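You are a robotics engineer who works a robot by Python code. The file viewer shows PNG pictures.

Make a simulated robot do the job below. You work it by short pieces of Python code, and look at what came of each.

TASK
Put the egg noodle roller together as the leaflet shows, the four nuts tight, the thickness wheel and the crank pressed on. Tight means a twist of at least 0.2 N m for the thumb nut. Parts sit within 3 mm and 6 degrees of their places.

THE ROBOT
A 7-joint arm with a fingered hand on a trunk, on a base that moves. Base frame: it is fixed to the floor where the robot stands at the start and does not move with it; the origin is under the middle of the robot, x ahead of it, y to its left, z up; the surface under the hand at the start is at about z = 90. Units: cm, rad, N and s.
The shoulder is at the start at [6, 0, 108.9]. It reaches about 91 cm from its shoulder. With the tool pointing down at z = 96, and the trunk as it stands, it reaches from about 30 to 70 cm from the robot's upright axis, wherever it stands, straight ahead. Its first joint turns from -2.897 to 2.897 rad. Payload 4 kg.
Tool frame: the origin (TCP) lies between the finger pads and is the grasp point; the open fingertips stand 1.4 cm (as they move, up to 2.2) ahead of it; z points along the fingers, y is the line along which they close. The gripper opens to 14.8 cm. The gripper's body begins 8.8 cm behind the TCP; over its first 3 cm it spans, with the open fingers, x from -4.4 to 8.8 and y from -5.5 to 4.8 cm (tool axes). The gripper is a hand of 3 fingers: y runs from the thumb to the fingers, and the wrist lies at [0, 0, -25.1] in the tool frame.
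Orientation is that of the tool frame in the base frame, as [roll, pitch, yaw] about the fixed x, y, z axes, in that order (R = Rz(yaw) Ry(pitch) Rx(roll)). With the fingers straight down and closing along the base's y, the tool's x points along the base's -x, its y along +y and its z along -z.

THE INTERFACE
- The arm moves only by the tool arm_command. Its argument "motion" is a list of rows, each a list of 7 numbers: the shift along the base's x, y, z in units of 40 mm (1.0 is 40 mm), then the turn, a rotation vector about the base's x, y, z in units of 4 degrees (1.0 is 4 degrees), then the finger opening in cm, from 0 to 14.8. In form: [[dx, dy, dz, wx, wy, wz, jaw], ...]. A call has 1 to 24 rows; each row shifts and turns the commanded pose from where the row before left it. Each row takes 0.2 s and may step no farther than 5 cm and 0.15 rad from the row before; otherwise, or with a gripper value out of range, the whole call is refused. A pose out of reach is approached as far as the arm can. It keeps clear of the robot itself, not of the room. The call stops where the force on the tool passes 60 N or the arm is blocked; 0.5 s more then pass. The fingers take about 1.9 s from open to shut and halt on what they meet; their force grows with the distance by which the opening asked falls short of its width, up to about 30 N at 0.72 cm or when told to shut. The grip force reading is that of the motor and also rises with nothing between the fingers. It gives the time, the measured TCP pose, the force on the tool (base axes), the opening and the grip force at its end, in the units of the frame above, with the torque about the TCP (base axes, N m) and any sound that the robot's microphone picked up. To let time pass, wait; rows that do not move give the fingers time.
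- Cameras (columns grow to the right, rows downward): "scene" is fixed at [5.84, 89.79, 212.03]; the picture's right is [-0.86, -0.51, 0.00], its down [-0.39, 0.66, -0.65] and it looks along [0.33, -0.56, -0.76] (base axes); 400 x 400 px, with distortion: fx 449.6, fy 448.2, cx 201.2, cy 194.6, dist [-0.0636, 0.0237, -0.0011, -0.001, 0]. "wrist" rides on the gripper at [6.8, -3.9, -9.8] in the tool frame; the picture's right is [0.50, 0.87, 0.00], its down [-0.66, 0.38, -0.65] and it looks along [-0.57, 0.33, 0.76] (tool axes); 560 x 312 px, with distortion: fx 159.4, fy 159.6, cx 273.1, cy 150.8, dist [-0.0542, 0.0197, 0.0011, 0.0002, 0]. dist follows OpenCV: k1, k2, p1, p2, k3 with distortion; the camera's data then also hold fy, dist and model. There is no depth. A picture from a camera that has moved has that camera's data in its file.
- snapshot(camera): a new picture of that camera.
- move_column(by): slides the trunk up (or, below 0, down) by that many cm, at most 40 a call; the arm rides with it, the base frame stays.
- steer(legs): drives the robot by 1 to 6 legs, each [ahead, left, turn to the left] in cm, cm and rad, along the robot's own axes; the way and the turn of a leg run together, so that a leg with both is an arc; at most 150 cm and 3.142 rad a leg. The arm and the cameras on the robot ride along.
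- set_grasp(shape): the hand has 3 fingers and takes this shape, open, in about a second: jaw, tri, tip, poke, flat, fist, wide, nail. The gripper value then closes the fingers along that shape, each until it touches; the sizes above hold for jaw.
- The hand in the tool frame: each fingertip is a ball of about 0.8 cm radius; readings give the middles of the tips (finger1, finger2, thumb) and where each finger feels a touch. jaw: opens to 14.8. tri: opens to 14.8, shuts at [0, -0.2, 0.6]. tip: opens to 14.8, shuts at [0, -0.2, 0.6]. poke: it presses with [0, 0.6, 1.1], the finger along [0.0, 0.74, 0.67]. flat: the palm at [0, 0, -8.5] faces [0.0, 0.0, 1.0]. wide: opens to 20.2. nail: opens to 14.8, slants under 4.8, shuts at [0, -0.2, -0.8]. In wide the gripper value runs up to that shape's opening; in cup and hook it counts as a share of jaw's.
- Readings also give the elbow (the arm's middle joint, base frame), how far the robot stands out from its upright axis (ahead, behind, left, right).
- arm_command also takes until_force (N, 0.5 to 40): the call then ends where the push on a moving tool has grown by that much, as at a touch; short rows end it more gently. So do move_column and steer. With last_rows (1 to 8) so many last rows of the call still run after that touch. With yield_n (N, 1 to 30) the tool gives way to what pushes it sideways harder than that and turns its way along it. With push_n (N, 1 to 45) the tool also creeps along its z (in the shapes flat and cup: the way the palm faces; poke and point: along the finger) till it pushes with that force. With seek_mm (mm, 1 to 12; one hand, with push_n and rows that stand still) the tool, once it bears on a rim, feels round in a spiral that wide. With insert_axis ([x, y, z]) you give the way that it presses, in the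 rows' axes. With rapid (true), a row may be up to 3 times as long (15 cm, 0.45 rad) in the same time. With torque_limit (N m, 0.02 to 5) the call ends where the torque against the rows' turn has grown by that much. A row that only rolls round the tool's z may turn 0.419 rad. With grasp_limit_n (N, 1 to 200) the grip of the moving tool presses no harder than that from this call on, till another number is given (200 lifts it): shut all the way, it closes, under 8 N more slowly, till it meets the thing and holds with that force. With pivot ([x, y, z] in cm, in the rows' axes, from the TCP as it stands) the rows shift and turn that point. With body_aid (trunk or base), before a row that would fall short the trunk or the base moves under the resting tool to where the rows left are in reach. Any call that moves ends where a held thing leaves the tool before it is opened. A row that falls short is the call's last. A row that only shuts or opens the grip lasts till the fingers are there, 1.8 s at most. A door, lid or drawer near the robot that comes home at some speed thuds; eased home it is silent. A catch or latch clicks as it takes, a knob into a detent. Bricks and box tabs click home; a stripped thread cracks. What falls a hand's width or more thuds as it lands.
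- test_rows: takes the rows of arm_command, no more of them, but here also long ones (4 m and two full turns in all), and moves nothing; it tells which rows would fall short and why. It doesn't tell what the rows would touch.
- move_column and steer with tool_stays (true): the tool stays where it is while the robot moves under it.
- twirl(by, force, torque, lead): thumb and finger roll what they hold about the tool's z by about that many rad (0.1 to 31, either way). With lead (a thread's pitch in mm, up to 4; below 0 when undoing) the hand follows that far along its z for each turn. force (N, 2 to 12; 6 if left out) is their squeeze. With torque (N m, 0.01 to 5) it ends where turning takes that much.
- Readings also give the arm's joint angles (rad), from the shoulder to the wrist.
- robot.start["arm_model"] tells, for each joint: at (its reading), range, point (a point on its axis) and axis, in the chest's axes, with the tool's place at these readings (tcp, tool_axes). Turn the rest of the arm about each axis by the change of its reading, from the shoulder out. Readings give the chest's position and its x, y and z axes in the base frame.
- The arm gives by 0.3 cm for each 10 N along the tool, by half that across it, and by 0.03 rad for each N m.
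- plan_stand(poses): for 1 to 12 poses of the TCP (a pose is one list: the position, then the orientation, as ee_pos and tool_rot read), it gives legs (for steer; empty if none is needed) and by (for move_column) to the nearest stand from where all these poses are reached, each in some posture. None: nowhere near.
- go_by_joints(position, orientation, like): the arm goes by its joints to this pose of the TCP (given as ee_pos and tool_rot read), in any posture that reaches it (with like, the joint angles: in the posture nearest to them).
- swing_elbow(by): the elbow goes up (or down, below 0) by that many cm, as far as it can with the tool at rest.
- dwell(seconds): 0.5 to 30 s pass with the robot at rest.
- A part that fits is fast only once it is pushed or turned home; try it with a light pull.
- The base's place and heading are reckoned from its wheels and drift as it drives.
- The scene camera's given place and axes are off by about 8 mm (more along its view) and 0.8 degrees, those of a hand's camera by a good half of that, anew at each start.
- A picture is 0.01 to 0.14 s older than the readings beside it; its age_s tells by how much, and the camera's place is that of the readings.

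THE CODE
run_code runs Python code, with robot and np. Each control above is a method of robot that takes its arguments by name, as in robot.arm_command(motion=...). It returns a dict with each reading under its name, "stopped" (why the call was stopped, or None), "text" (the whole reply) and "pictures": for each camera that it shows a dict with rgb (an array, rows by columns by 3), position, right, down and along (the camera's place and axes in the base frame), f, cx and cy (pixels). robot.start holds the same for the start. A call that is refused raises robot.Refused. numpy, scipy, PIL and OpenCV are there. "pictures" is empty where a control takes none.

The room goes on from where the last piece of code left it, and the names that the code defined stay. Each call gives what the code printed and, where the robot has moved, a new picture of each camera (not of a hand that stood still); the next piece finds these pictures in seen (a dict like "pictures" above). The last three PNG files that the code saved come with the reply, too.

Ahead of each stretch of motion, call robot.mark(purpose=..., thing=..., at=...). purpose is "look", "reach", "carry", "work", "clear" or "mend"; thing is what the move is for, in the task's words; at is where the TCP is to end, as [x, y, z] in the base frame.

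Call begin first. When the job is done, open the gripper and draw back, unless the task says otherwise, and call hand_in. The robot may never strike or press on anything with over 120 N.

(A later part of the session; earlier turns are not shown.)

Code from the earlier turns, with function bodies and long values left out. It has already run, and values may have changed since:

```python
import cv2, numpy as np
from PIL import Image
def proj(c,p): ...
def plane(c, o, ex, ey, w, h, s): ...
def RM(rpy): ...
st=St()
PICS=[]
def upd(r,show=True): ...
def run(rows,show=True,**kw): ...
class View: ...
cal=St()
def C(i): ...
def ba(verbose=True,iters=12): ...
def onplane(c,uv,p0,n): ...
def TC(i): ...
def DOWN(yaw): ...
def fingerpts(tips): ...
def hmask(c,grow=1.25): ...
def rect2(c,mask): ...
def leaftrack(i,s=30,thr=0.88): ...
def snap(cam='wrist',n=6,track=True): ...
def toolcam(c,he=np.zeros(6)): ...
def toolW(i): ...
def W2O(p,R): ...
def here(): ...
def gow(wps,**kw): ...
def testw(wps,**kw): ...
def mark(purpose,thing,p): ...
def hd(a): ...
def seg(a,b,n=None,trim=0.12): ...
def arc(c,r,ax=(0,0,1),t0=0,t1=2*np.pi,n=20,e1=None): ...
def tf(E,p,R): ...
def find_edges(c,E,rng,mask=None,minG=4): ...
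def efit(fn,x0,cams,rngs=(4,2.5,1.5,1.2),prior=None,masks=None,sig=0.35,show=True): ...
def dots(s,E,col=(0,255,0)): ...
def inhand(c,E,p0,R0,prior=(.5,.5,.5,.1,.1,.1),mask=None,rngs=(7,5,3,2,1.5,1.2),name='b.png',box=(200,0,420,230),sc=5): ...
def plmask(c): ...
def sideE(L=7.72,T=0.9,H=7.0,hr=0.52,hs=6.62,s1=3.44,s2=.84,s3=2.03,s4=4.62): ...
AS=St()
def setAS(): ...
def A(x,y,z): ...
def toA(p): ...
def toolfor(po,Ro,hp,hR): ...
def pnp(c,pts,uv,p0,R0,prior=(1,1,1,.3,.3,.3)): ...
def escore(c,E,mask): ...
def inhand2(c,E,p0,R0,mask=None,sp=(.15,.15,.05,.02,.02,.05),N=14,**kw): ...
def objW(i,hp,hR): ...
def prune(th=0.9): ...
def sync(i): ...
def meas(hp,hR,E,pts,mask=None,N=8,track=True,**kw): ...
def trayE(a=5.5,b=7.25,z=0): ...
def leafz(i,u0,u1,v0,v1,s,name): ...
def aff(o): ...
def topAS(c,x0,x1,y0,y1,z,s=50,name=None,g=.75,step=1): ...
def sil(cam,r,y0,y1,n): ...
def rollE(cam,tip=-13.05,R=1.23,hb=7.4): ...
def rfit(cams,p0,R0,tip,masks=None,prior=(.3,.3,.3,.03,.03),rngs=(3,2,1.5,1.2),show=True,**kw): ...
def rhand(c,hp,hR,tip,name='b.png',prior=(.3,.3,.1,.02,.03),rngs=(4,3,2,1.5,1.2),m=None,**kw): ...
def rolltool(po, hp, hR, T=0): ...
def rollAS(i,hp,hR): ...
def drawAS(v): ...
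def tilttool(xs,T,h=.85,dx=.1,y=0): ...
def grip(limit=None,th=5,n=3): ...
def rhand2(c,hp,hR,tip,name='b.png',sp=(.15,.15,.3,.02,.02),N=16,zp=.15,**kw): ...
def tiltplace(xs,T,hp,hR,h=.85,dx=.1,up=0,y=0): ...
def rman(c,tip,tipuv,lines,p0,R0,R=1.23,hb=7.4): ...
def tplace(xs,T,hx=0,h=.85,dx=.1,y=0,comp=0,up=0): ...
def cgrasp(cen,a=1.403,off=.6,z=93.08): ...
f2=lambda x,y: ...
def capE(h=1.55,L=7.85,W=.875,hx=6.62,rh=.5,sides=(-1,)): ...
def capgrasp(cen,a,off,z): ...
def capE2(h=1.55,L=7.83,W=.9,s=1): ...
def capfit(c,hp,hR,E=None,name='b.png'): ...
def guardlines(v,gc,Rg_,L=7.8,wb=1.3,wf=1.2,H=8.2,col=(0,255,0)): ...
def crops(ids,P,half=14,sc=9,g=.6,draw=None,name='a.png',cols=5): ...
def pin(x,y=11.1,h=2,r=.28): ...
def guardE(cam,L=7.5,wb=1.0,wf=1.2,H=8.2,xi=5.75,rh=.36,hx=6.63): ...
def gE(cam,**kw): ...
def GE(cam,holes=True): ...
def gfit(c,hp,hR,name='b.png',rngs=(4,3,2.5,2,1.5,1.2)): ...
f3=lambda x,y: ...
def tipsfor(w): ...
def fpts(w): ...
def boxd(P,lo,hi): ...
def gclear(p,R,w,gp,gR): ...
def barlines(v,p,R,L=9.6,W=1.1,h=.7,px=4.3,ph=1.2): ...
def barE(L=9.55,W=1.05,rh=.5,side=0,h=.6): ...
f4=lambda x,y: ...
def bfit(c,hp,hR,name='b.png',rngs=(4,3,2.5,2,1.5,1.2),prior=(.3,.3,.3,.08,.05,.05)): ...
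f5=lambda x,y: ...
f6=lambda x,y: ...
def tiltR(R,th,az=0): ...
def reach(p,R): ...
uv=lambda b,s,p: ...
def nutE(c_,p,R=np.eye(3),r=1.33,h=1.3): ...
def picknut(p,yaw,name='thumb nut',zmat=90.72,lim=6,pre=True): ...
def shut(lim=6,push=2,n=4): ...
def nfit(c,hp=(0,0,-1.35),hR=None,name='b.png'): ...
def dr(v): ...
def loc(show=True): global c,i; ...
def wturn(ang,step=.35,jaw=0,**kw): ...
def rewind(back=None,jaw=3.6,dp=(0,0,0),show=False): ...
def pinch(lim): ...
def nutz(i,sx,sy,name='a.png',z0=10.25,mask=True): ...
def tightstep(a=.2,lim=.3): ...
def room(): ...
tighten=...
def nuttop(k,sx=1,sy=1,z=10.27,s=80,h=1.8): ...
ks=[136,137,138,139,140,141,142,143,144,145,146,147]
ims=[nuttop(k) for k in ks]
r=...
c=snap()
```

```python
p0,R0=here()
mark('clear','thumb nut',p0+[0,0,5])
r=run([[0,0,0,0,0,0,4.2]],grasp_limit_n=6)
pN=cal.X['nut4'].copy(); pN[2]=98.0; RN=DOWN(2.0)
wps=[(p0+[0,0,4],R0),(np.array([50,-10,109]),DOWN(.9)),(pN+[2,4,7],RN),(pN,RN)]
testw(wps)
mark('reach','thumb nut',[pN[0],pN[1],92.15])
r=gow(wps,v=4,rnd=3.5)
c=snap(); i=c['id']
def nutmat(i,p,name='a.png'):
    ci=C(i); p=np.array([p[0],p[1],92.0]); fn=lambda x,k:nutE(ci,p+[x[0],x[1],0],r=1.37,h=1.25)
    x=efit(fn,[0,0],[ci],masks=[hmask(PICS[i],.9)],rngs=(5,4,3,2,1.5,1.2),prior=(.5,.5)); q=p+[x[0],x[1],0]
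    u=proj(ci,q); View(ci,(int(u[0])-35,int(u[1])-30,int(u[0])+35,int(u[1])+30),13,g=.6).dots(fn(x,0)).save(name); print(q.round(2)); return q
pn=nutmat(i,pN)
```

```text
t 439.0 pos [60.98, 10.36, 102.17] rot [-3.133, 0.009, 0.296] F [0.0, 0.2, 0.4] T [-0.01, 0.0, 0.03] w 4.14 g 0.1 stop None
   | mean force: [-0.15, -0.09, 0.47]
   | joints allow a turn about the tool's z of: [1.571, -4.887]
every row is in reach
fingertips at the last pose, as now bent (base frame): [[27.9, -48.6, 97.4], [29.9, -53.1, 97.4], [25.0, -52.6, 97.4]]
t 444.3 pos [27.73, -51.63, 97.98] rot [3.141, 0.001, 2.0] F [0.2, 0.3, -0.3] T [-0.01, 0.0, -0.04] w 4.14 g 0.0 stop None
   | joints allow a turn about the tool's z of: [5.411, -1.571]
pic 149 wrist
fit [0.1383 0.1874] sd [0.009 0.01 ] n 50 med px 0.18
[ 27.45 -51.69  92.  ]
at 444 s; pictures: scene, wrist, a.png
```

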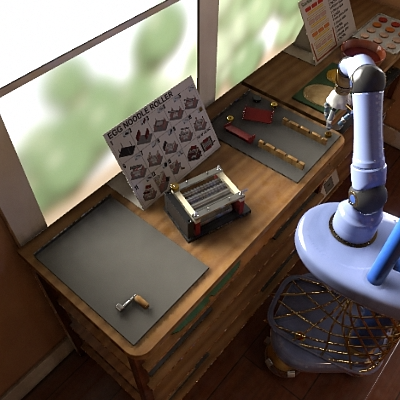

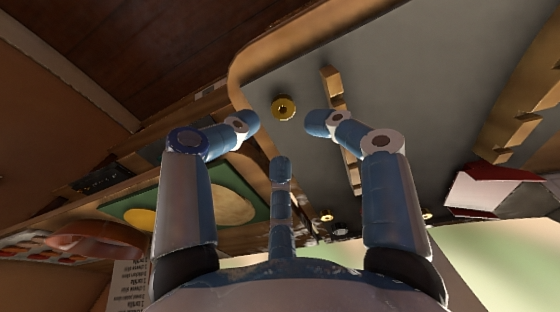

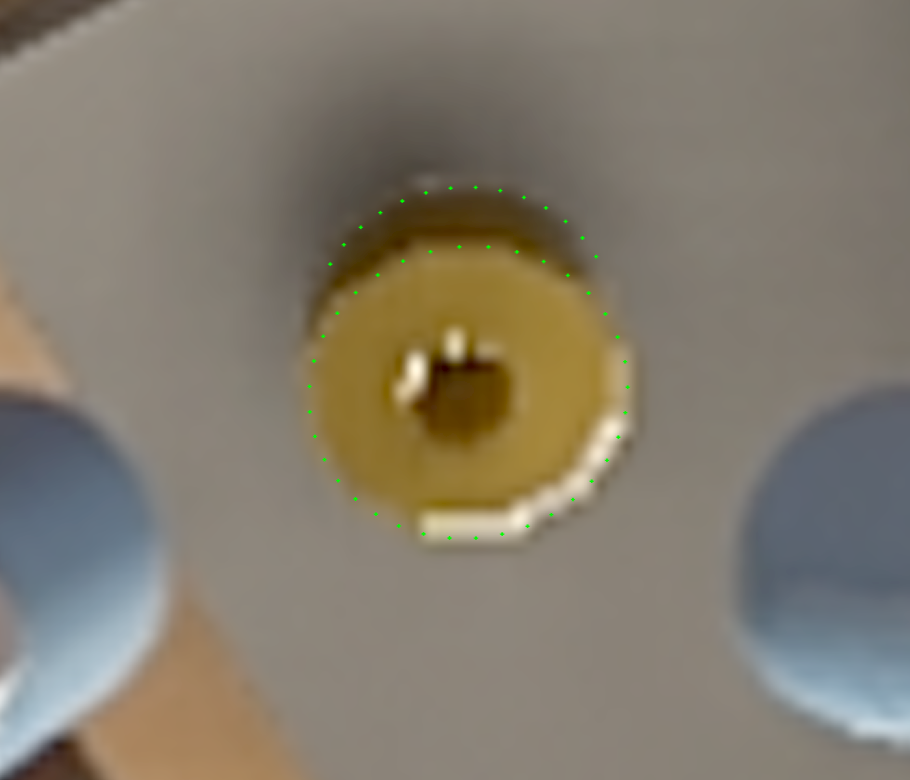

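```python
sync(i); RN=DOWN(2.9)
def picknut(pn,RN,z=92.13):
    q=np.array([pn[0],pn[1],z])+RN@np.array([0,.05,0]); mark('reach','thumb nut',q)
    gow([(q+[0,0,2.5],RN),(q+[0,0,.5],RN)],v=1.6,rnd=.5,show=False)
    r=gow([(q,RN)],v=.25,ease=False,until_force=3.5)
    r=pinch(6); upd(r); print(r['fingertips']); return r
r=picknut(pn,RN)
if r['gripper_width']>2.1:
    mark('carry','thumb nut',here()[0]+[0,0,3]); r=run([[0,0,.1,0,0,0,0],[0,0,.25,0,0,0,0],[0,0,.4,0,0,0,0]])
c=snap(); i=c['id']; hp_,hR_=nfit(c,(0,0,.15))
```

```text
t 448.0 pos [28.01, -51.18, 92.27] rot [-3.14, -0.001, 2.897] F [-0.1, 0.2, 2.0] T [0.01, 0.01, 0.02] w 4.19 g 0.0 stop stopped in row 3: the force on the tool changed by as much as was asked; the commanded pose now lies on the row's line, as far along as the tool got
   | touch: [[2.24, 1.52, 1.5], -, [-0.1, -3.1, 1.52]]
   | joints allow a turn about the tool's z of: [6.283, -1.396]
   | stopped in row 3: the force on the tool changed by as much as was asked; the commanded pose now lies on the row's line, as far along as the tool got
t 449.3 pos [28.0, -51.16, 92.26] rot [-3.14, -0.003, 2.897] F [-0.6, -0.5, 1.1] T [-0.02, 0.0, -0.01] w 2.34 g 5.9 stop None
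   | mean force: [-0.08, -0.27, 2.04]
   | touch: [[1.22, 0.74, 0.73], [-1.26, 0.57, 0.41], [0.13, -1.28, 0.62]]
   | joints allow a turn about the tool's z of: [6.283, -1.396]
[[1.71, 1.05, 0.57], [-1.65, 0.9, 0.48], [-0.02, -1.92, 0.62]]
t 450.5 pos [27.86, -51.17, 95.32] rot [-3.139, 0.0, 2.897] F [1.2, -1.2, 0.3] T [0.02, 0.0, -0.02] w 2.21 g 6.1 stop None
   | touch: [[1.07, 0.86, 0.62], [-1.16, 0.63, 0.67], [0.13, -1.29, 0.59]]
   | joints allow a turn about the tool's z of: [6.283, -1.396]
pic 150 wrist
fit [ 0.0622  0.0367 -0.0743 -0.0049  0.0067] sd [0.025 0.018 0.043 0.016 0.012] n 48 med px 0.15
inhand [0.062 0.037 0.076] [ 3.137  0.007 -0.   ]
at 451 s; pictures: scene, wrist, b.png
```

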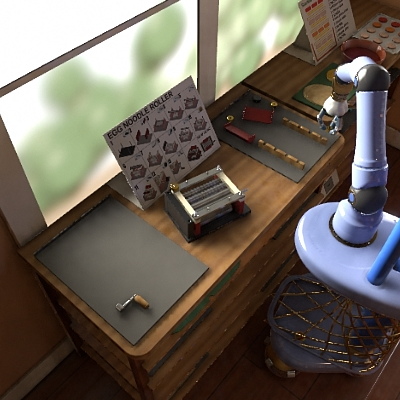

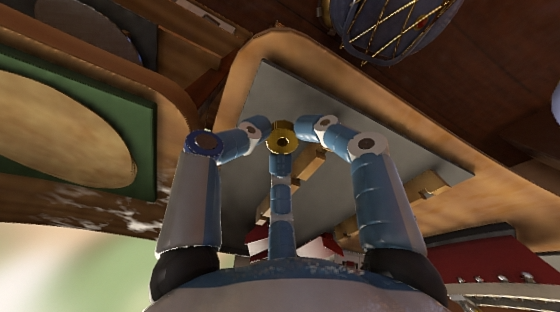

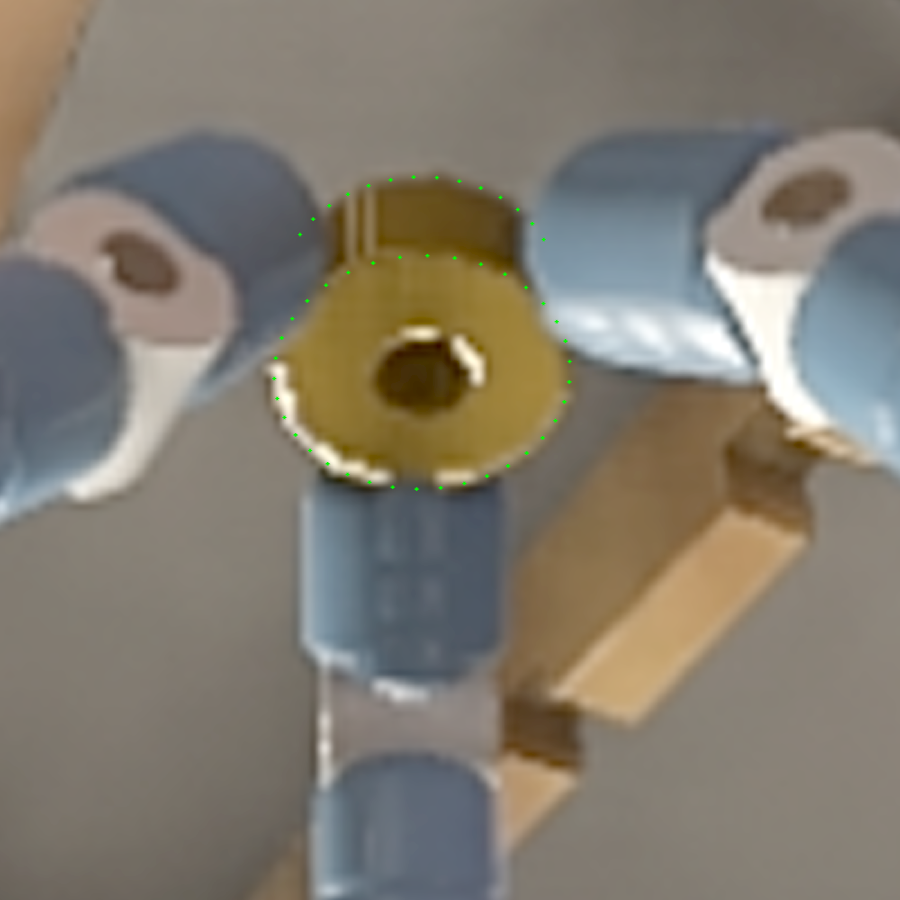

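```python
sync(i); p0,R0=here(); hp=np.array([.03,0,.08]); hR=RM([np.pi,0,0])
SX,SY=-1,1; S=A(SX*AS.hx,SY*AS.hy,10.55); RT=DOWN(5.0)
pT=S+[0,0,1.25+1.0]-RT@hp; print(pT)
wps=[(p0+[1,2,7],R0),(np.array([41,-16,109]),DOWN(3.9)),(pT+[0,0,3],RT),(pT,RT)]
testw(wps)
mark('carry','thumb nut',pT)
r=gow(wps,v=4,rnd=4)
loc(); hp_,hR_=nfit(c,hp); print(toA(objW(i,hp,hR)[0]))
dr(View(C(i),(170,40,400,220),5)).save('a.png')
```

```text
[ 48.63814523  16.32269065 104.55496908]
every row is in reach
fingertips at the last pose, as now bent (base frame): [[48.8, 14.8, 103.9], [47.8, 18.1, 104.0], [51.1, 17.3, 103.9]]
t 455.3 pos [49.35, 16.61, 104.37] rot [-3.138, 0.001, -1.281] F [-0.1, -0.3, -0.5] T [0.03, 0.01, 0.01] w 2.21 g 6.4 stop None
   | touch: [[1.08, 0.76, 0.63], [-1.23, 0.61, 0.49], [0.07, -1.29, 0.65]]
   | joints allow a turn about the tool's z of: [6.283, -0.698]
pic 151 wrist
leaf 151 0 None
dp [0. 0. 0. 0. 0. 0.] stand [-0.568 -0.392  0.002] tool [-6.53  8.5  12.67]
fit [ 0.0046  0.0711  0.0874  0.0193 -0.0081] sd [0.028 0.02  0.046 0.016 0.014] n 49 med px 0.3
inhand [0.035 0.071 0.167] [-3.122 -0.008 -0.   ]
[-6.50624093  8.4749091  12.58864479]
at 455 s; pictures: scene, wrist, b.png, a.png
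```

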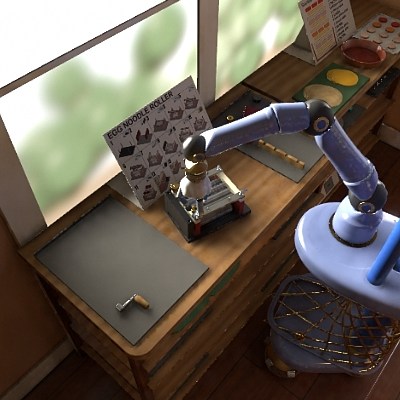

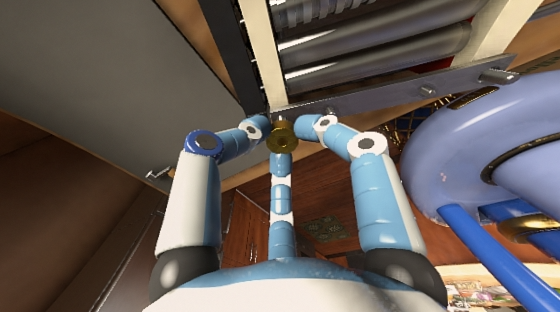

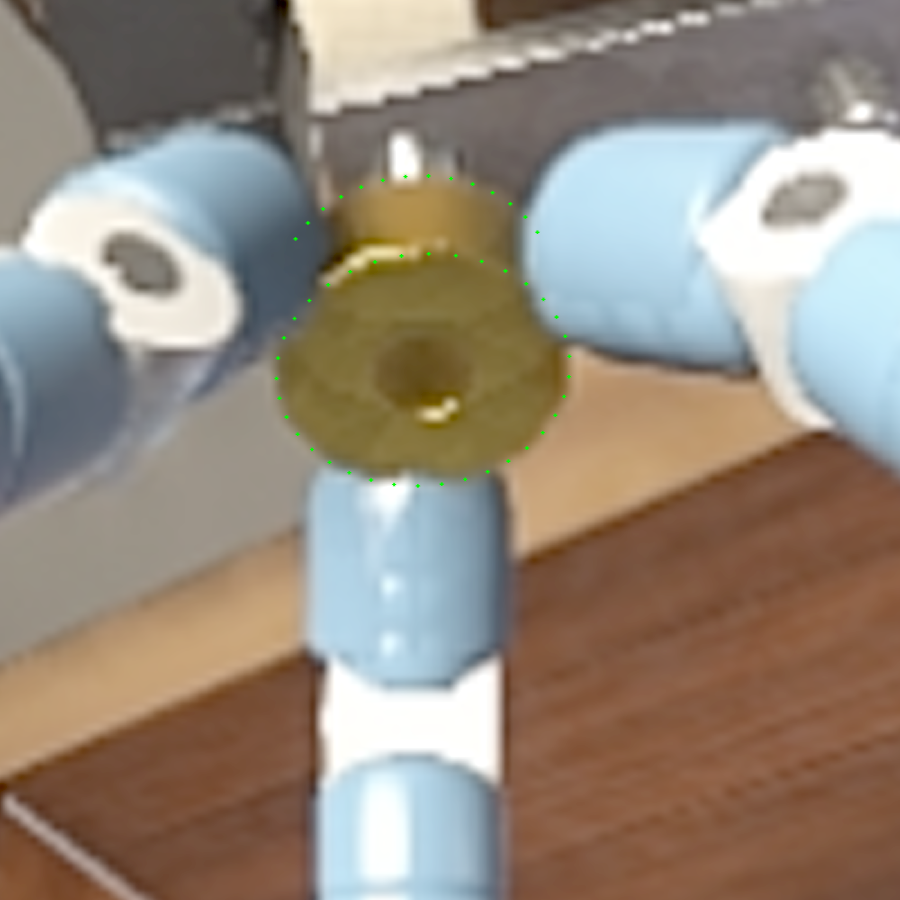

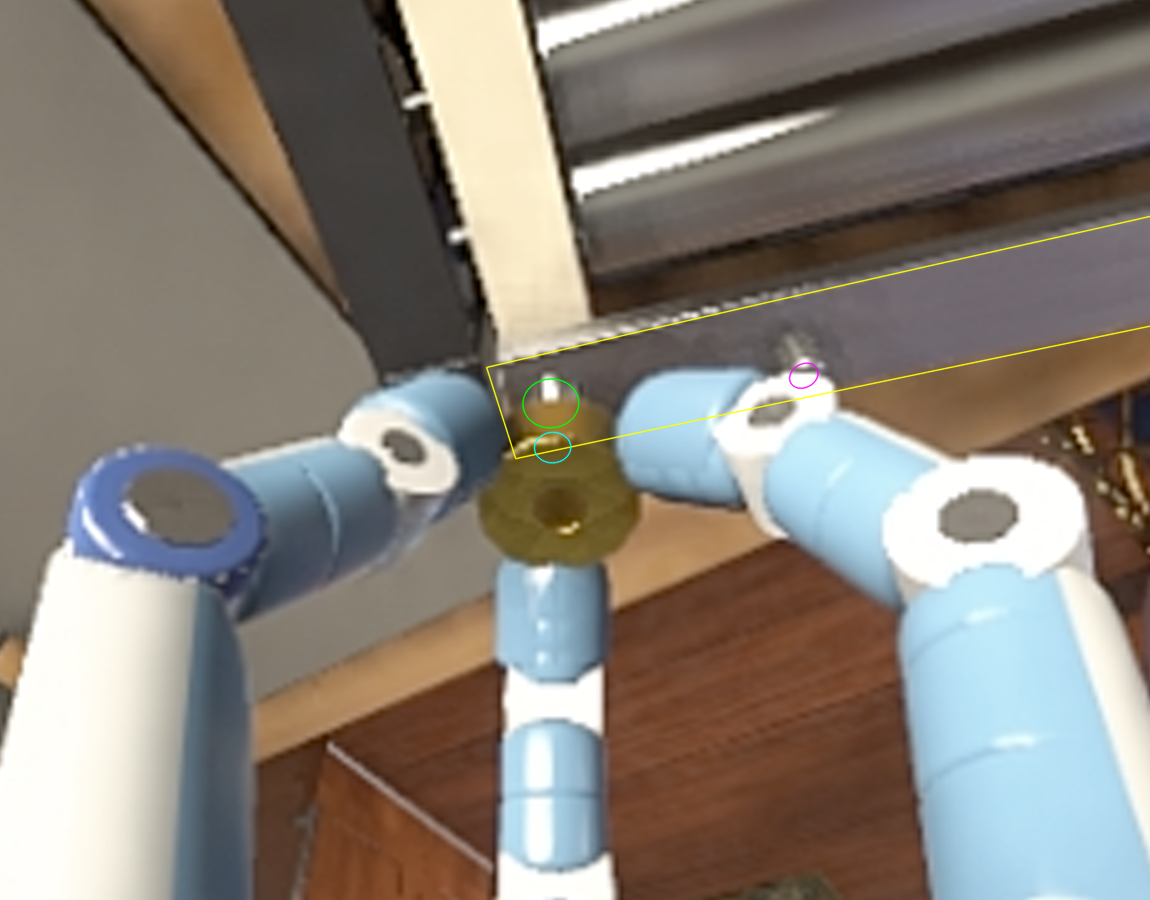

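```python
sync(i); hp=np.array([.03,.03,.12])
def seatnut(S,RT,hp,off=(0,0)):
    pT=S+AS.R@np.array([off[0],off[1],0])+[0,0,1.25-1.25]-RT@hp
    mark('carry','thumb nut',pT)
    gow([(pT+[0,0,1.6],RT)],v=.5,ease=False,show=False)
    r=gow([(pT,RT)],v=.2,ease=False,until_force=3.5); print(r['fingertips']); return r
r=seatnut(S,RT,hp,(.06,0))
loc(); hp_,hR_=nfit(c,hp); print(toA(objW(i,hp_,hR_)[0]))
```

```text
t 458.3 pos [49.26, 16.66, 102.68] rot [3.14, 0.0, -1.288] F [0.6, -3.1, -2.8] T [-0.06, 0.01, 0.03] w 2.47 g 5.9 stop stopped in row 9: the force on the tool changed by as much as was asked; the commanded pose now lies on the row's line, as far along as the tool got
   | touch: [[1.21, 0.83, 0.51], [-1.1, 0.58, 0.49], [0.02, -1.23, 0.52]]
   | joints allow a turn about the tool's z of: [6.283, -0.698]
   | stopped in row 9: the force on the tool changed by as much as was asked; the commanded pose now lies on the row's line, as far along as the tool got
[[1.71, 1.02, 0.52], [-1.61, 0.97, 0.42], [-0.08, -1.81, 0.46]]
pic 152 wrist
leaf 152 0 None
dp [0. 0. 0. 0. 0. 0.] stand [-0.568 -0.392  0.002] tool [-6.53  8.51 10.98]
fit [ 0.135   0.0102 -0.0485  0.034   0.0167] sd [0.027 0.02  0.045 0.017 0.014] n 48 med px 0.32
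inhand [0.165 0.04  0.071] [-3.108  0.017  0.   ]
[-6.44622461  8.3684296  10.9091598 ]
at 458 s; pictures: scene, wrist, b.png
```

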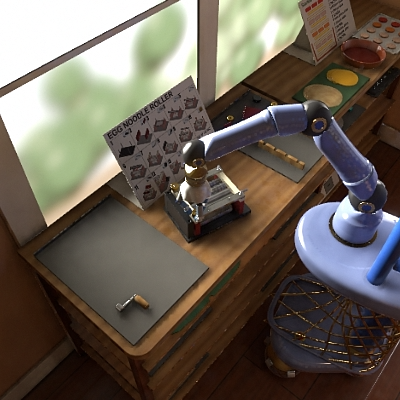

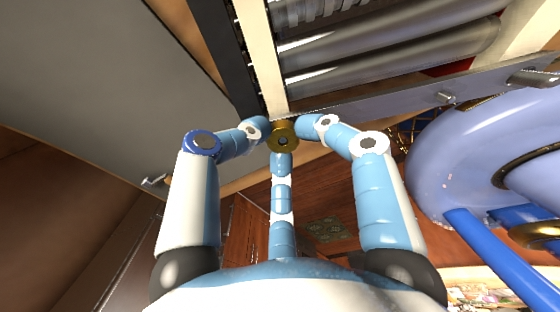

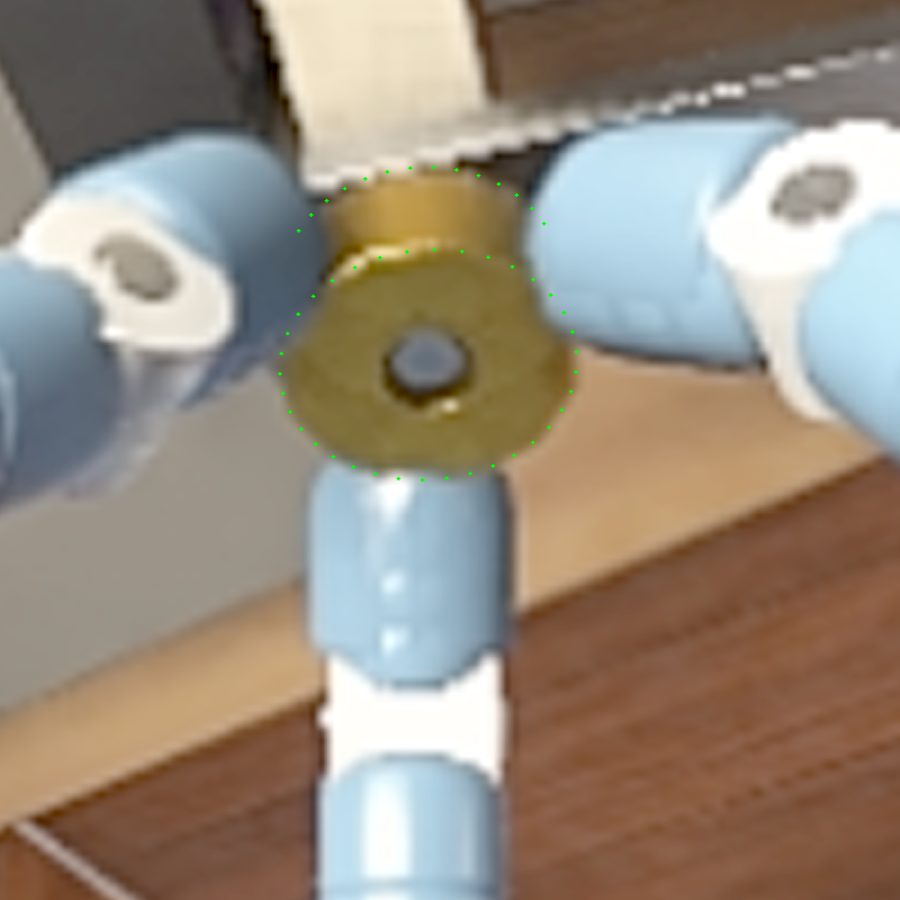

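```python
def rep(r,tag=''):
    print(tag,r['clock'],r['ee_pos'],round(r['tool_rot'][2],2),'F',r['force'],'T',r['ft_torque'],'w',r['gripper_width'],'g',r['gripper_force'],room(),(r['stopped'] or '')[:50],[l for l in r['text'].split('\n') if 'sound' in l or 'heard' in l or 'micro' in l])
mark('work','thumb nut',here()[0])
d=st.R@np.array([.12,0,0]); z=st.R[:,2]/np.radians(4)
rows=[[*map(float,d/4),*map(float,z*.14),0]]+[[0,0,0,*map(float,z*.36),0]]*17
r=run(rows,show=False,push_n=2,torque_limit=.15); rep(r,'turn1')
c=snap(); i=c['id']; hp_,hR_=nfit(c,hp); print(toA(objW(i,hp_,hR_)[0]))
```

```text
turn1 462.4 [49.37, 16.61, 102.64] -1.26 F [0.8, -1.0, 1.1] T [0.02, 0.0, -0.01] w 2.27 g 5.5 [0.175, -6.283]  []
pic 153 wrist
fit [ 0.0849  0.0106 -0.0291  0.0338  0.0088] sd [0.029 0.022 0.048 0.016 0.013] n 48 med px 0.33
inhand [0.115 0.041 0.091] [-3.108  0.009  0.   ]
[-6.60987199  8.43371806 10.76014585]
at 462 s; pictures: scene, wrist, b.png
```

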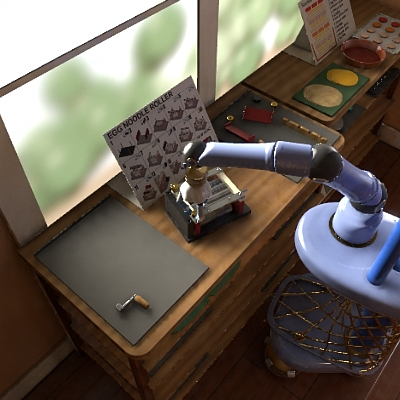

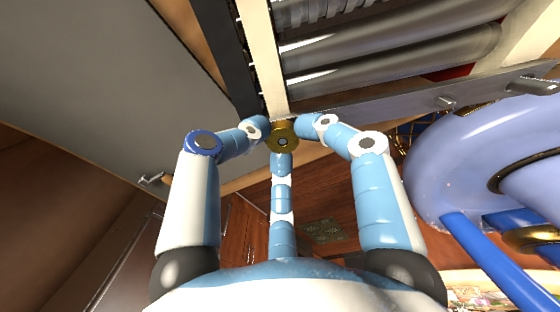

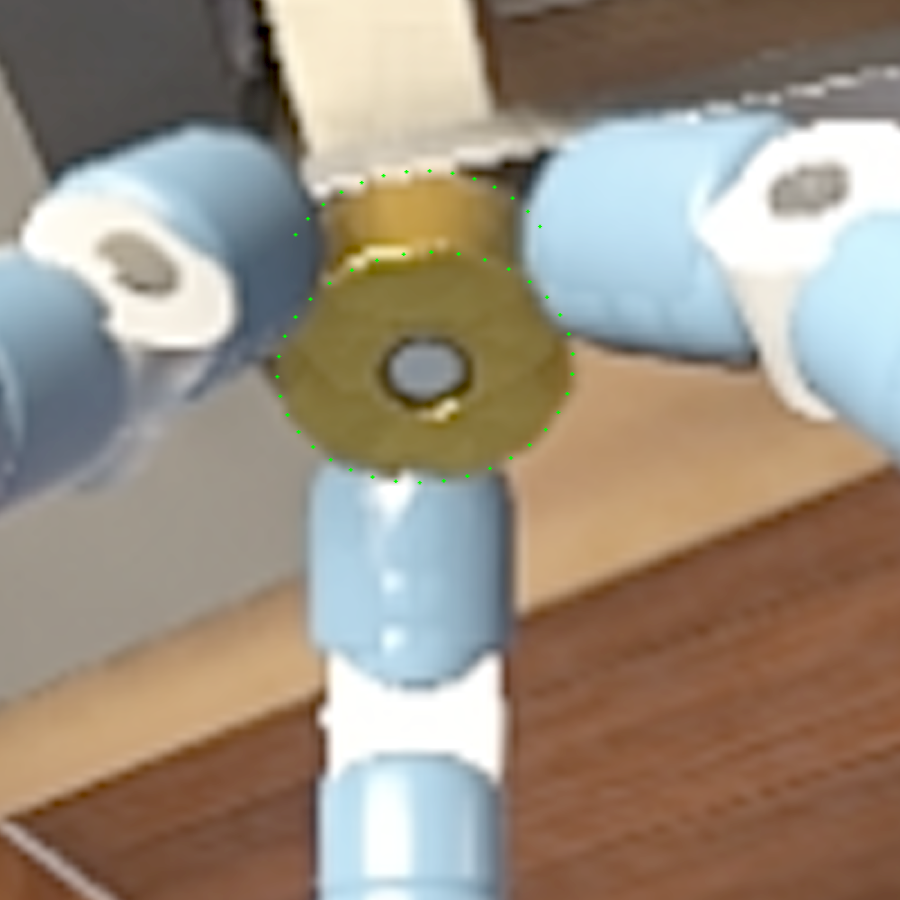

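```python
def cycle(zt,dxy=(0,0),lim=8):
    dz=float(np.clip(zt-st.p[2],-.25,.15)); dz=0 if abs(dz)<.06 else dz
    a=-room()[1]-.12; z=st.R[:,2]/np.radians(4)
    run([[0,0,0,0,0,0,3.6]],show=False,grasp_limit_n=6)
    n=int(np.ceil((a-.14)/.415))
    r=run([[dxy[0]/4,dxy[1]/4,dz/4,*map(float,-z*.14),3.6]]+[[0,0,0,*map(float,-z*(a-.14)/n),3.6]]*n,show=False); rep(r,'back ')
    r=pinch(6)
    if r['gripper_width']<2.05 or np.linalg.norm(r['force'])>8: rep(r,'BAD GRIP'); return r,'bad'
    r=wturn(room()[0]-.15,step=.35,show=False,torque_limit=.12,grasp_limit_n=lim); rep(r,'turn ')
    return r,('seated' if r['stopped'] else 'bad' if r['gripper_width']<2.0 or np.linalg.norm(r['force'])>9 else 'free')
mark('work','thumb nut',A(SX*AS.hx,SY*AS.hy,10.6))
for k,zt in enumerate([102.45,102.38,102.32]):
    r,s=cycle(zt); print(s)
    if s!='free': break
c=snap(); i=c['id']; hp_,hR_=nfit(c,(0,0,.2)); print(toA(objW(i,hp_,hR_)[0]))
```

```text
back  467.5 [49.15, 16.72, 102.24] -1.38 F [0.2, -0.3, -0.3] T [0.0, 0.01, -0.01] w 3.51 g 0.0 [6.283, -0.873]  []
turn  473.1 [49.49, 16.5, 102.27] -1.24 F [2.8, -4.4, 0.2] T [-0.05, -0.01, 0.04] w 1.97 g 7.6 [0.175, -6.283] stopped in row 18: the torque grew by the amount a []
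seated
pic 154 wrist
fit [ 0.1538 -0.011  -0.5476 -0.0415 -0.0096] sd [0.031 0.028 0.053 0.021 0.014] n 40 med px 0.29
inhand [ 0.154 -0.011 -0.348] [ 3.1  -0.01  0.  ]
[-6.27772899  8.4330855  10.87119309]
at 473 s; pictures: scene, wrist, b.png
```

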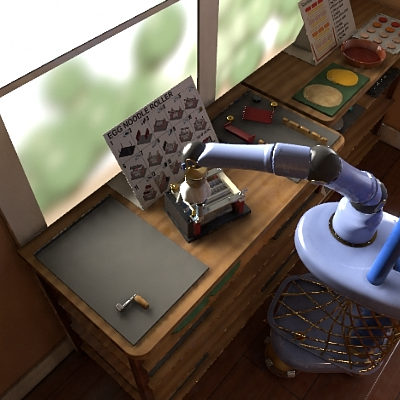

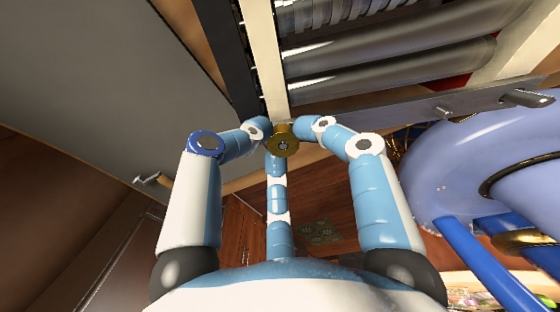

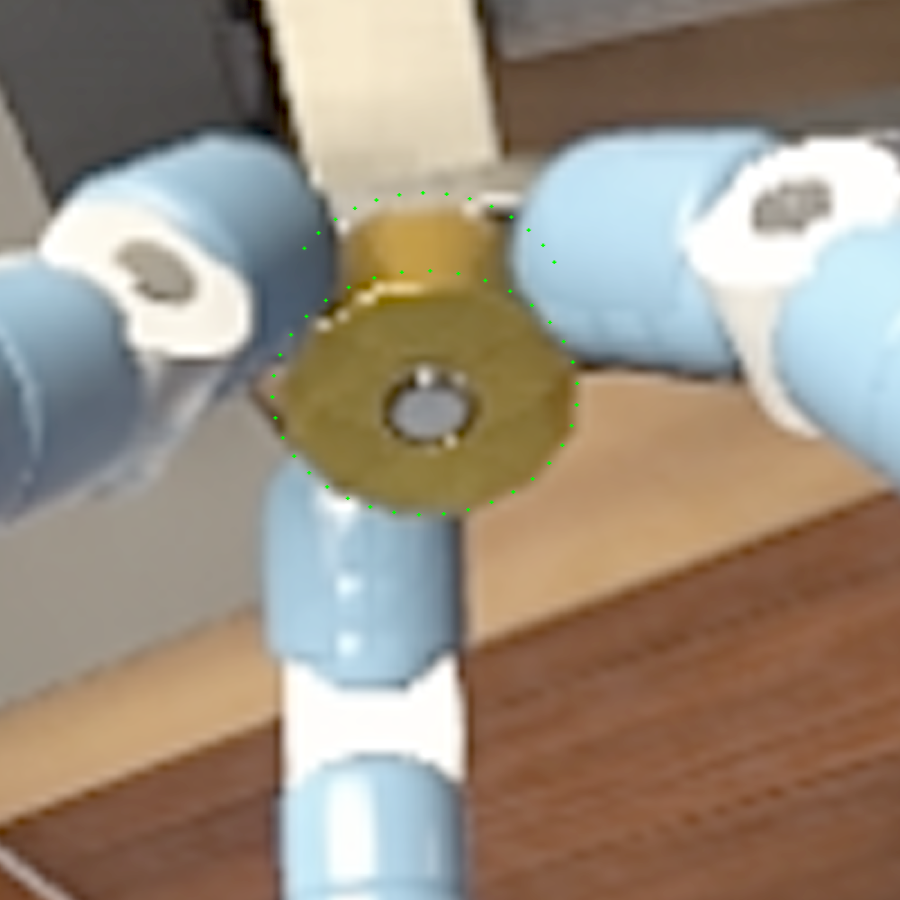

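```python
import io,contextlib
def nutT(z0,name=None):
    """nut centre in the tool frame, from a picture at rest"""
    global c,i
    with contextlib.redirect_stdout(io.StringIO()):
        c=snap(); i=c['id']; tc=TC(c); hR=RM([np.pi,0,0]); p=np.array([0,0,z0])
        fn=lambda x,k:nutE(tc,p+x,hR,r=1.38,h=1.25)[:36]
        x=efit(fn,np.zeros(3),[tc],prior=(.3,.3,.04),rngs=(4,3,2,1.5,1.2),masks=[hmask(c,.8)])
    if name: View(tc,(235,100,335,200),9,g=.6).dots(fn(x,0)).save(name)
    return p+x
def cycle(top,lim=8,back=None,turn=True):
    """top: expected height of the nut's top (AS z)"""
    a=-room()[1]-.12 if back is None else back; z=st.R[:,2]/np.radians(4)
    run([[0,0,0,0,0,0,3.6]],show=False,grasp_limit_n=6)
    zt=AS.o[2]+top+.27
    dz=float(np.clip(zt-st.p[2],-.2,.3)); n=int(np.ceil((a-.14)/.415))
    r=run([[0,0,dz/4,*map(float,-z*.14),3.6]]+[[0,0,0,*map(float,-z*(a-.14)/n),3.6]]*n,show=False); rep(r,'back ')
    q=nutT(st.p[2]-AS.o[2]-top,'a.png'); d=st.R@np.array([q[0]-.03,q[1],0]); d[2]=zt-st.p[2]; print('  off',q.round(2),d.round(2))
    d=np.clip(d,-.35,.35)
    r=run([[*map(float,d/4),0,0,0,0]],show=False,grasp_limit_n=6)
    if r['gripper_force']<3.6: r=pinch(6)
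    rep(r,'grip ')
    if r['gripper_width']<2.05 or np.linalg.norm(r['force'])>8: return r,'bad'
    if not turn: return r,'held'
    r=wturn(room()[0]-.15,step=.35,show=False,torque_limit=.12,grasp_limit_n=lim); rep(r,'turn ')
    return r,('stopped' if r['stopped'] else 'bad' if r['gripper_width']<2.0 or np.linalg.norm(r['force'])>9 else 'free')
mark('work','thumb nut',A(SX*AS.hx,SY*AS.hy,10.7))
for top_ in(10.6,10.48):
    r,s=cycle(top_); print(s)
    if s!='free': break
c=snap(); i=c['id']; hp_,hR_=nfit(c,(0,0,.2)); print(toA(objW(i,hp_,hR_)[0]))
```

```text
back  479.3 [49.44, 16.59, 102.56] -1.35 F [-0.5, -0.2, 0.1] T [-0.01, 0.0, 0.04] w 3.71 g 0.1 [6.283, -0.873]  []
  off [0.02 0.16 0.34] [-0.16 -0.03 -0.02]
grip  480.4 [49.27, 16.68, 102.44] -1.36 F [-0.5, 0.5, 0.2] T [0.0, 0.01, 0.01] w 2.42 g 4.1 [6.283, -0.873]  []
turn  484.8 [49.23, 16.68, 102.49] -1.2 F [1.5, 0.0, -0.8] T [-0.02, 0.03, -0.03] w 2.4 g 7.9 [0.349, -6.283]  []
free
back  490.3 [49.01, 16.71, 102.23] -1.32 F [0.3, -1.0, 0.6] T [-0.02, 0.0, -0.02] w 3.64 g 0.0 [6.283, -0.698]  []
  off [ 0.22 -0.06  0.12] [ 0.11 -0.17  0.19]
grip  491.5 [49.41, 16.54, 102.51] -1.32 F [-0.3, 1.3, -0.2] T [0.0, -0.01, 0.01] w 2.35 g 4.7 [6.283, -0.698]  []
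turn  495.6 [49.41, 16.52, 102.38] -1.17 F [-0.5, 0.0, -0.2] T [0.02, 0.0, 0.02] w 2.22 g 5.2 [0.349, -6.283]  []
free
pic 157 wrist
fit [-0.1121  0.0857  0.2944  0.027   0.0116] sd [0.028 0.02  0.047 0.015 0.014] n 49 med px 0.26
inhand [-0.112  0.086  0.494] [-3.115  0.012  0.   ]
[-6.7413756   8.4020507  10.17600817]
at 496 s; pictures: scene, wrist, a.png, b.png
```

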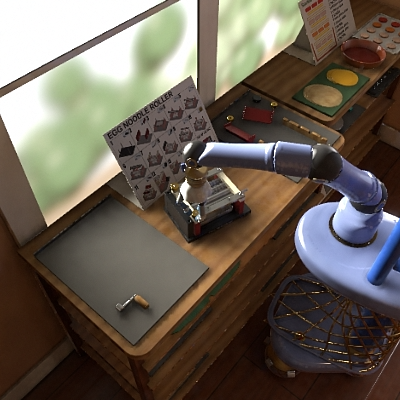

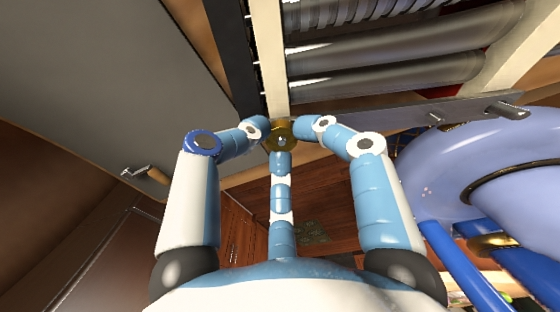

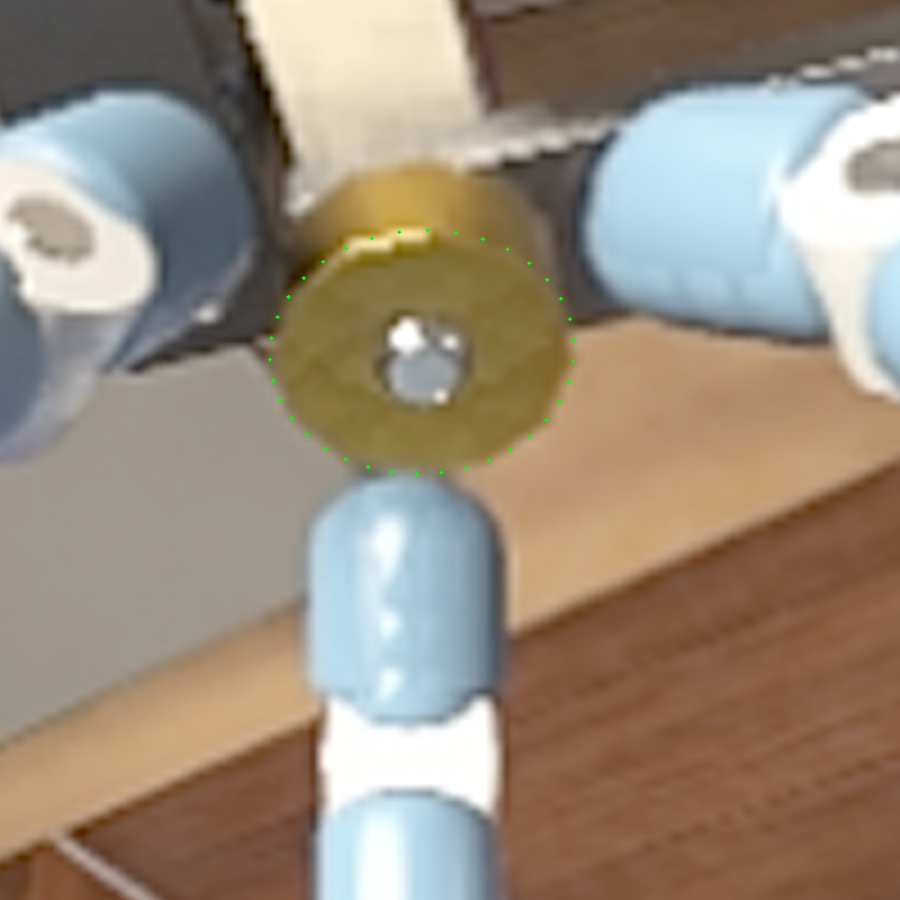

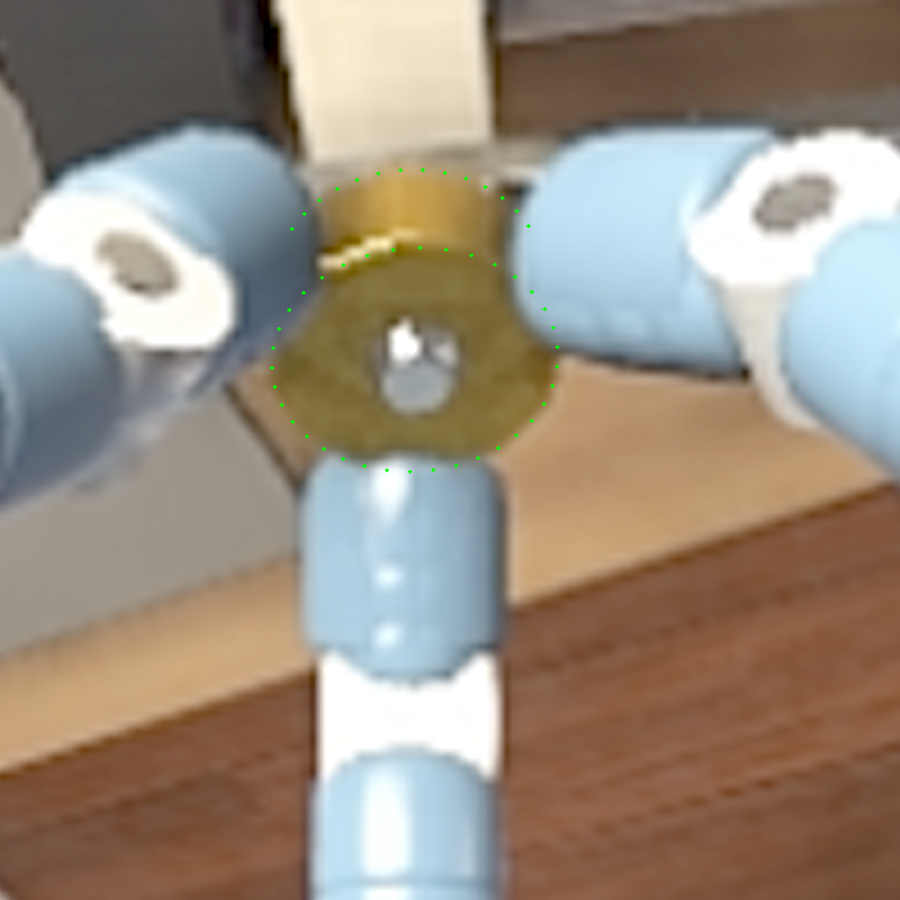

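```python
r,s=cycle(10.32); print(s)
c=snap(); i=c['id']; hp_,hR_=nfit(c,(0,0,.3)); print(toA(objW(i,hp_,hR_)[0])); print(r['fingertips'])
```

```text
back  500.4 [49.35, 16.53, 102.24] -1.29 F [-0.4, -0.3, 0.5] T [-0.03, 0.0, -0.02] w 3.56 g 0.1 [6.283, -0.698]  []
  off [-0.12  0.06  0.27] [-0.1   0.13  0.02]
grip  501.6 [49.2, 16.69, 102.3] -1.29 F [1.0, 1.0, 0.0] T [0.04, 0.02, -0.01] w 2.35 g 5.5 [6.283, -0.698]  []
turn  504.4 [49.25, 16.65, 102.45] 1.57 F [-0.2, -0.4, 1.8] T [-0.03, -0.01, 0.21] w 2.22 g 8.0 [2.967, -4.189] stopped in row 11: the torque grew by the amount a []
stopped
pic 159 wrist
fit [-0.1236  0.085   0.2404  0.0485  0.0114] sd [0.029 0.022 0.051 0.015 0.012] n 48 med px 0.38
inhand [-0.124  0.085  0.54 ] [-3.093  0.011  0.   ]
[-6.49546449  8.46315268 10.08483872]
[[1.73, 0.78, 0.52], [-1.63, 0.91, 0.51], [0.04, -2.01, 0.6]]
at 504 s; pictures: scene, wrist, a.png, b.png
```

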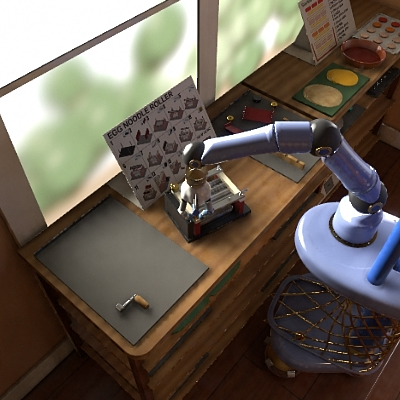

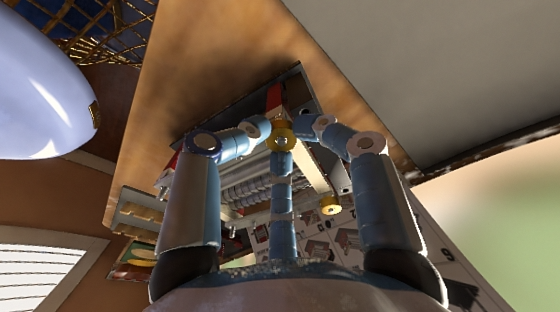

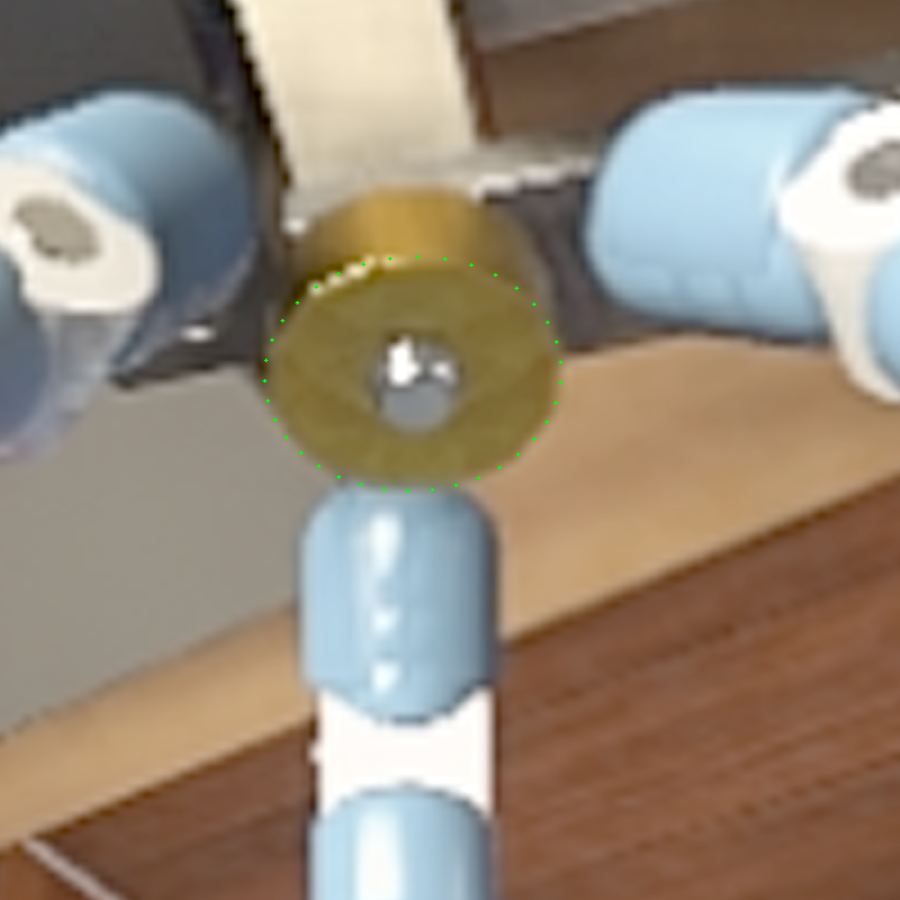

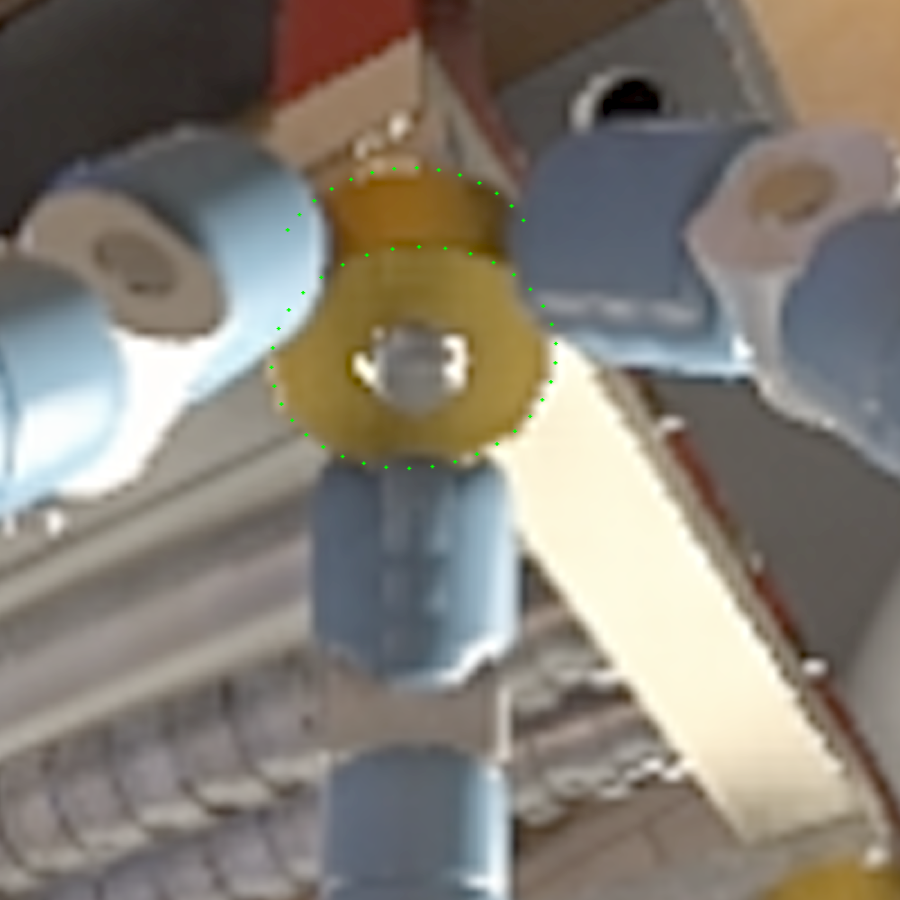

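```python
def finish(top=10.27,goal=.32):
    global r
    run([[0,0,0,0,0,0,3.4]],show=False,grasp_limit_n=6)
    zt=AS.o[2]+top+.27
    if room()[0]<1.1: r=wturn(-1.2,step=.41,jaw=3.4,show=False)
    q=nutT(st.p[2]-AS.o[2]-top,'a.png'); d=st.R@np.array([q[0]-.03,q[1],0]); d[2]=zt-st.p[2]; print('  off',q.round(2),d.round(2)); d=np.clip(d,-.35,.35)
    r=run([[*map(float,d/4),0,0,0,0]],show=False,grasp_limit_n=6)
    if r['gripper_force']<3.6: r=pinch(6)
    rep(r,'grip ')
    if r['gripper_width']<2.15 or np.linalg.norm(r['force'])>8: return 'bad'
    r=run([[0]*6+[0]]*2,show=False,grasp_limit_n=17); rep(r,'firm ')
    if r['gripper_width']<2.0 or np.linalg.norm(r['force'])>8: return 'bad'
    r=tighten(goal,17,4,a=.25,wmin=1.95); return r['ft_torque'][2]
print(finish())
c=snap(); View(C(c['id']),(225,90,345,200),8,g=.7).save('b.png')
```

```text
off [-0.17  0.11  0.53] [ 0.11 -0.2  -0.19]
grip  506.5 [49.51, 16.44, 102.19] 1.57 F [-0.2, 0.7, 0.2] T [0.04, -0.01, -0.01] w 2.15 g 4.1 [2.967, -4.189]  []
firm  507.1 [49.52, 16.43, 102.15] 1.57 F [0.1, -0.4, -0.2] T [0.01, 0.01, -0.05] w 2.18 g 12.2 [2.967, -4.189]  []
508.4 [49.29, 16.25, 102.06] 1.332 F [-1.3, -5.0, -0.4] T [-0.02, 0.02, 0.2] w 2.14 g 17.0 [[1.85, 0.78, 0.68], [-1.24, 0.94, 0.45], [0.0, -1.91, 0.61]] None []
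509.8 [49.29, 16.53, 102.21] 1.076 F [-1.6, 0.5, -0.1] T [-0.03, 0.06, 0.26] w 2.09 g 16.9 [[1.86, 0.54, 0.6], [-1.28, 0.99, 0.51], [0.0, -1.91, 0.61]] None []
511.0 [49.23, 16.45, 102.04] 0.985 F [0.6, 1.5, -0.5] T [-0.01, 0.0, -0.04] w 2.02 g 17.3 [[1.56, 0.72, 0.59], [-1.43, 0.79, 0.54], [0.02, -1.63, 0.56]] stopped in row 3: the torque grew by the amount asked; the commanded pose is now the measured one []
513.1 [49.34, 16.34, 102.09] 0.753 F [-0.8, -2.2, 0.0] T [0.04, 0.06, 0.28] w 2.1 g 16.6 [[1.28, 1.3, 0.47], [-1.19, 0.9, 0.54], [0.06, -1.7, 0.54]] stopped in row 5: the torque grew by the amount asked; the commanded pose is now the measured one []
0.28
pic 161 wrist
at 513 s; pictures: scene, wrist, a.png, b.png
```

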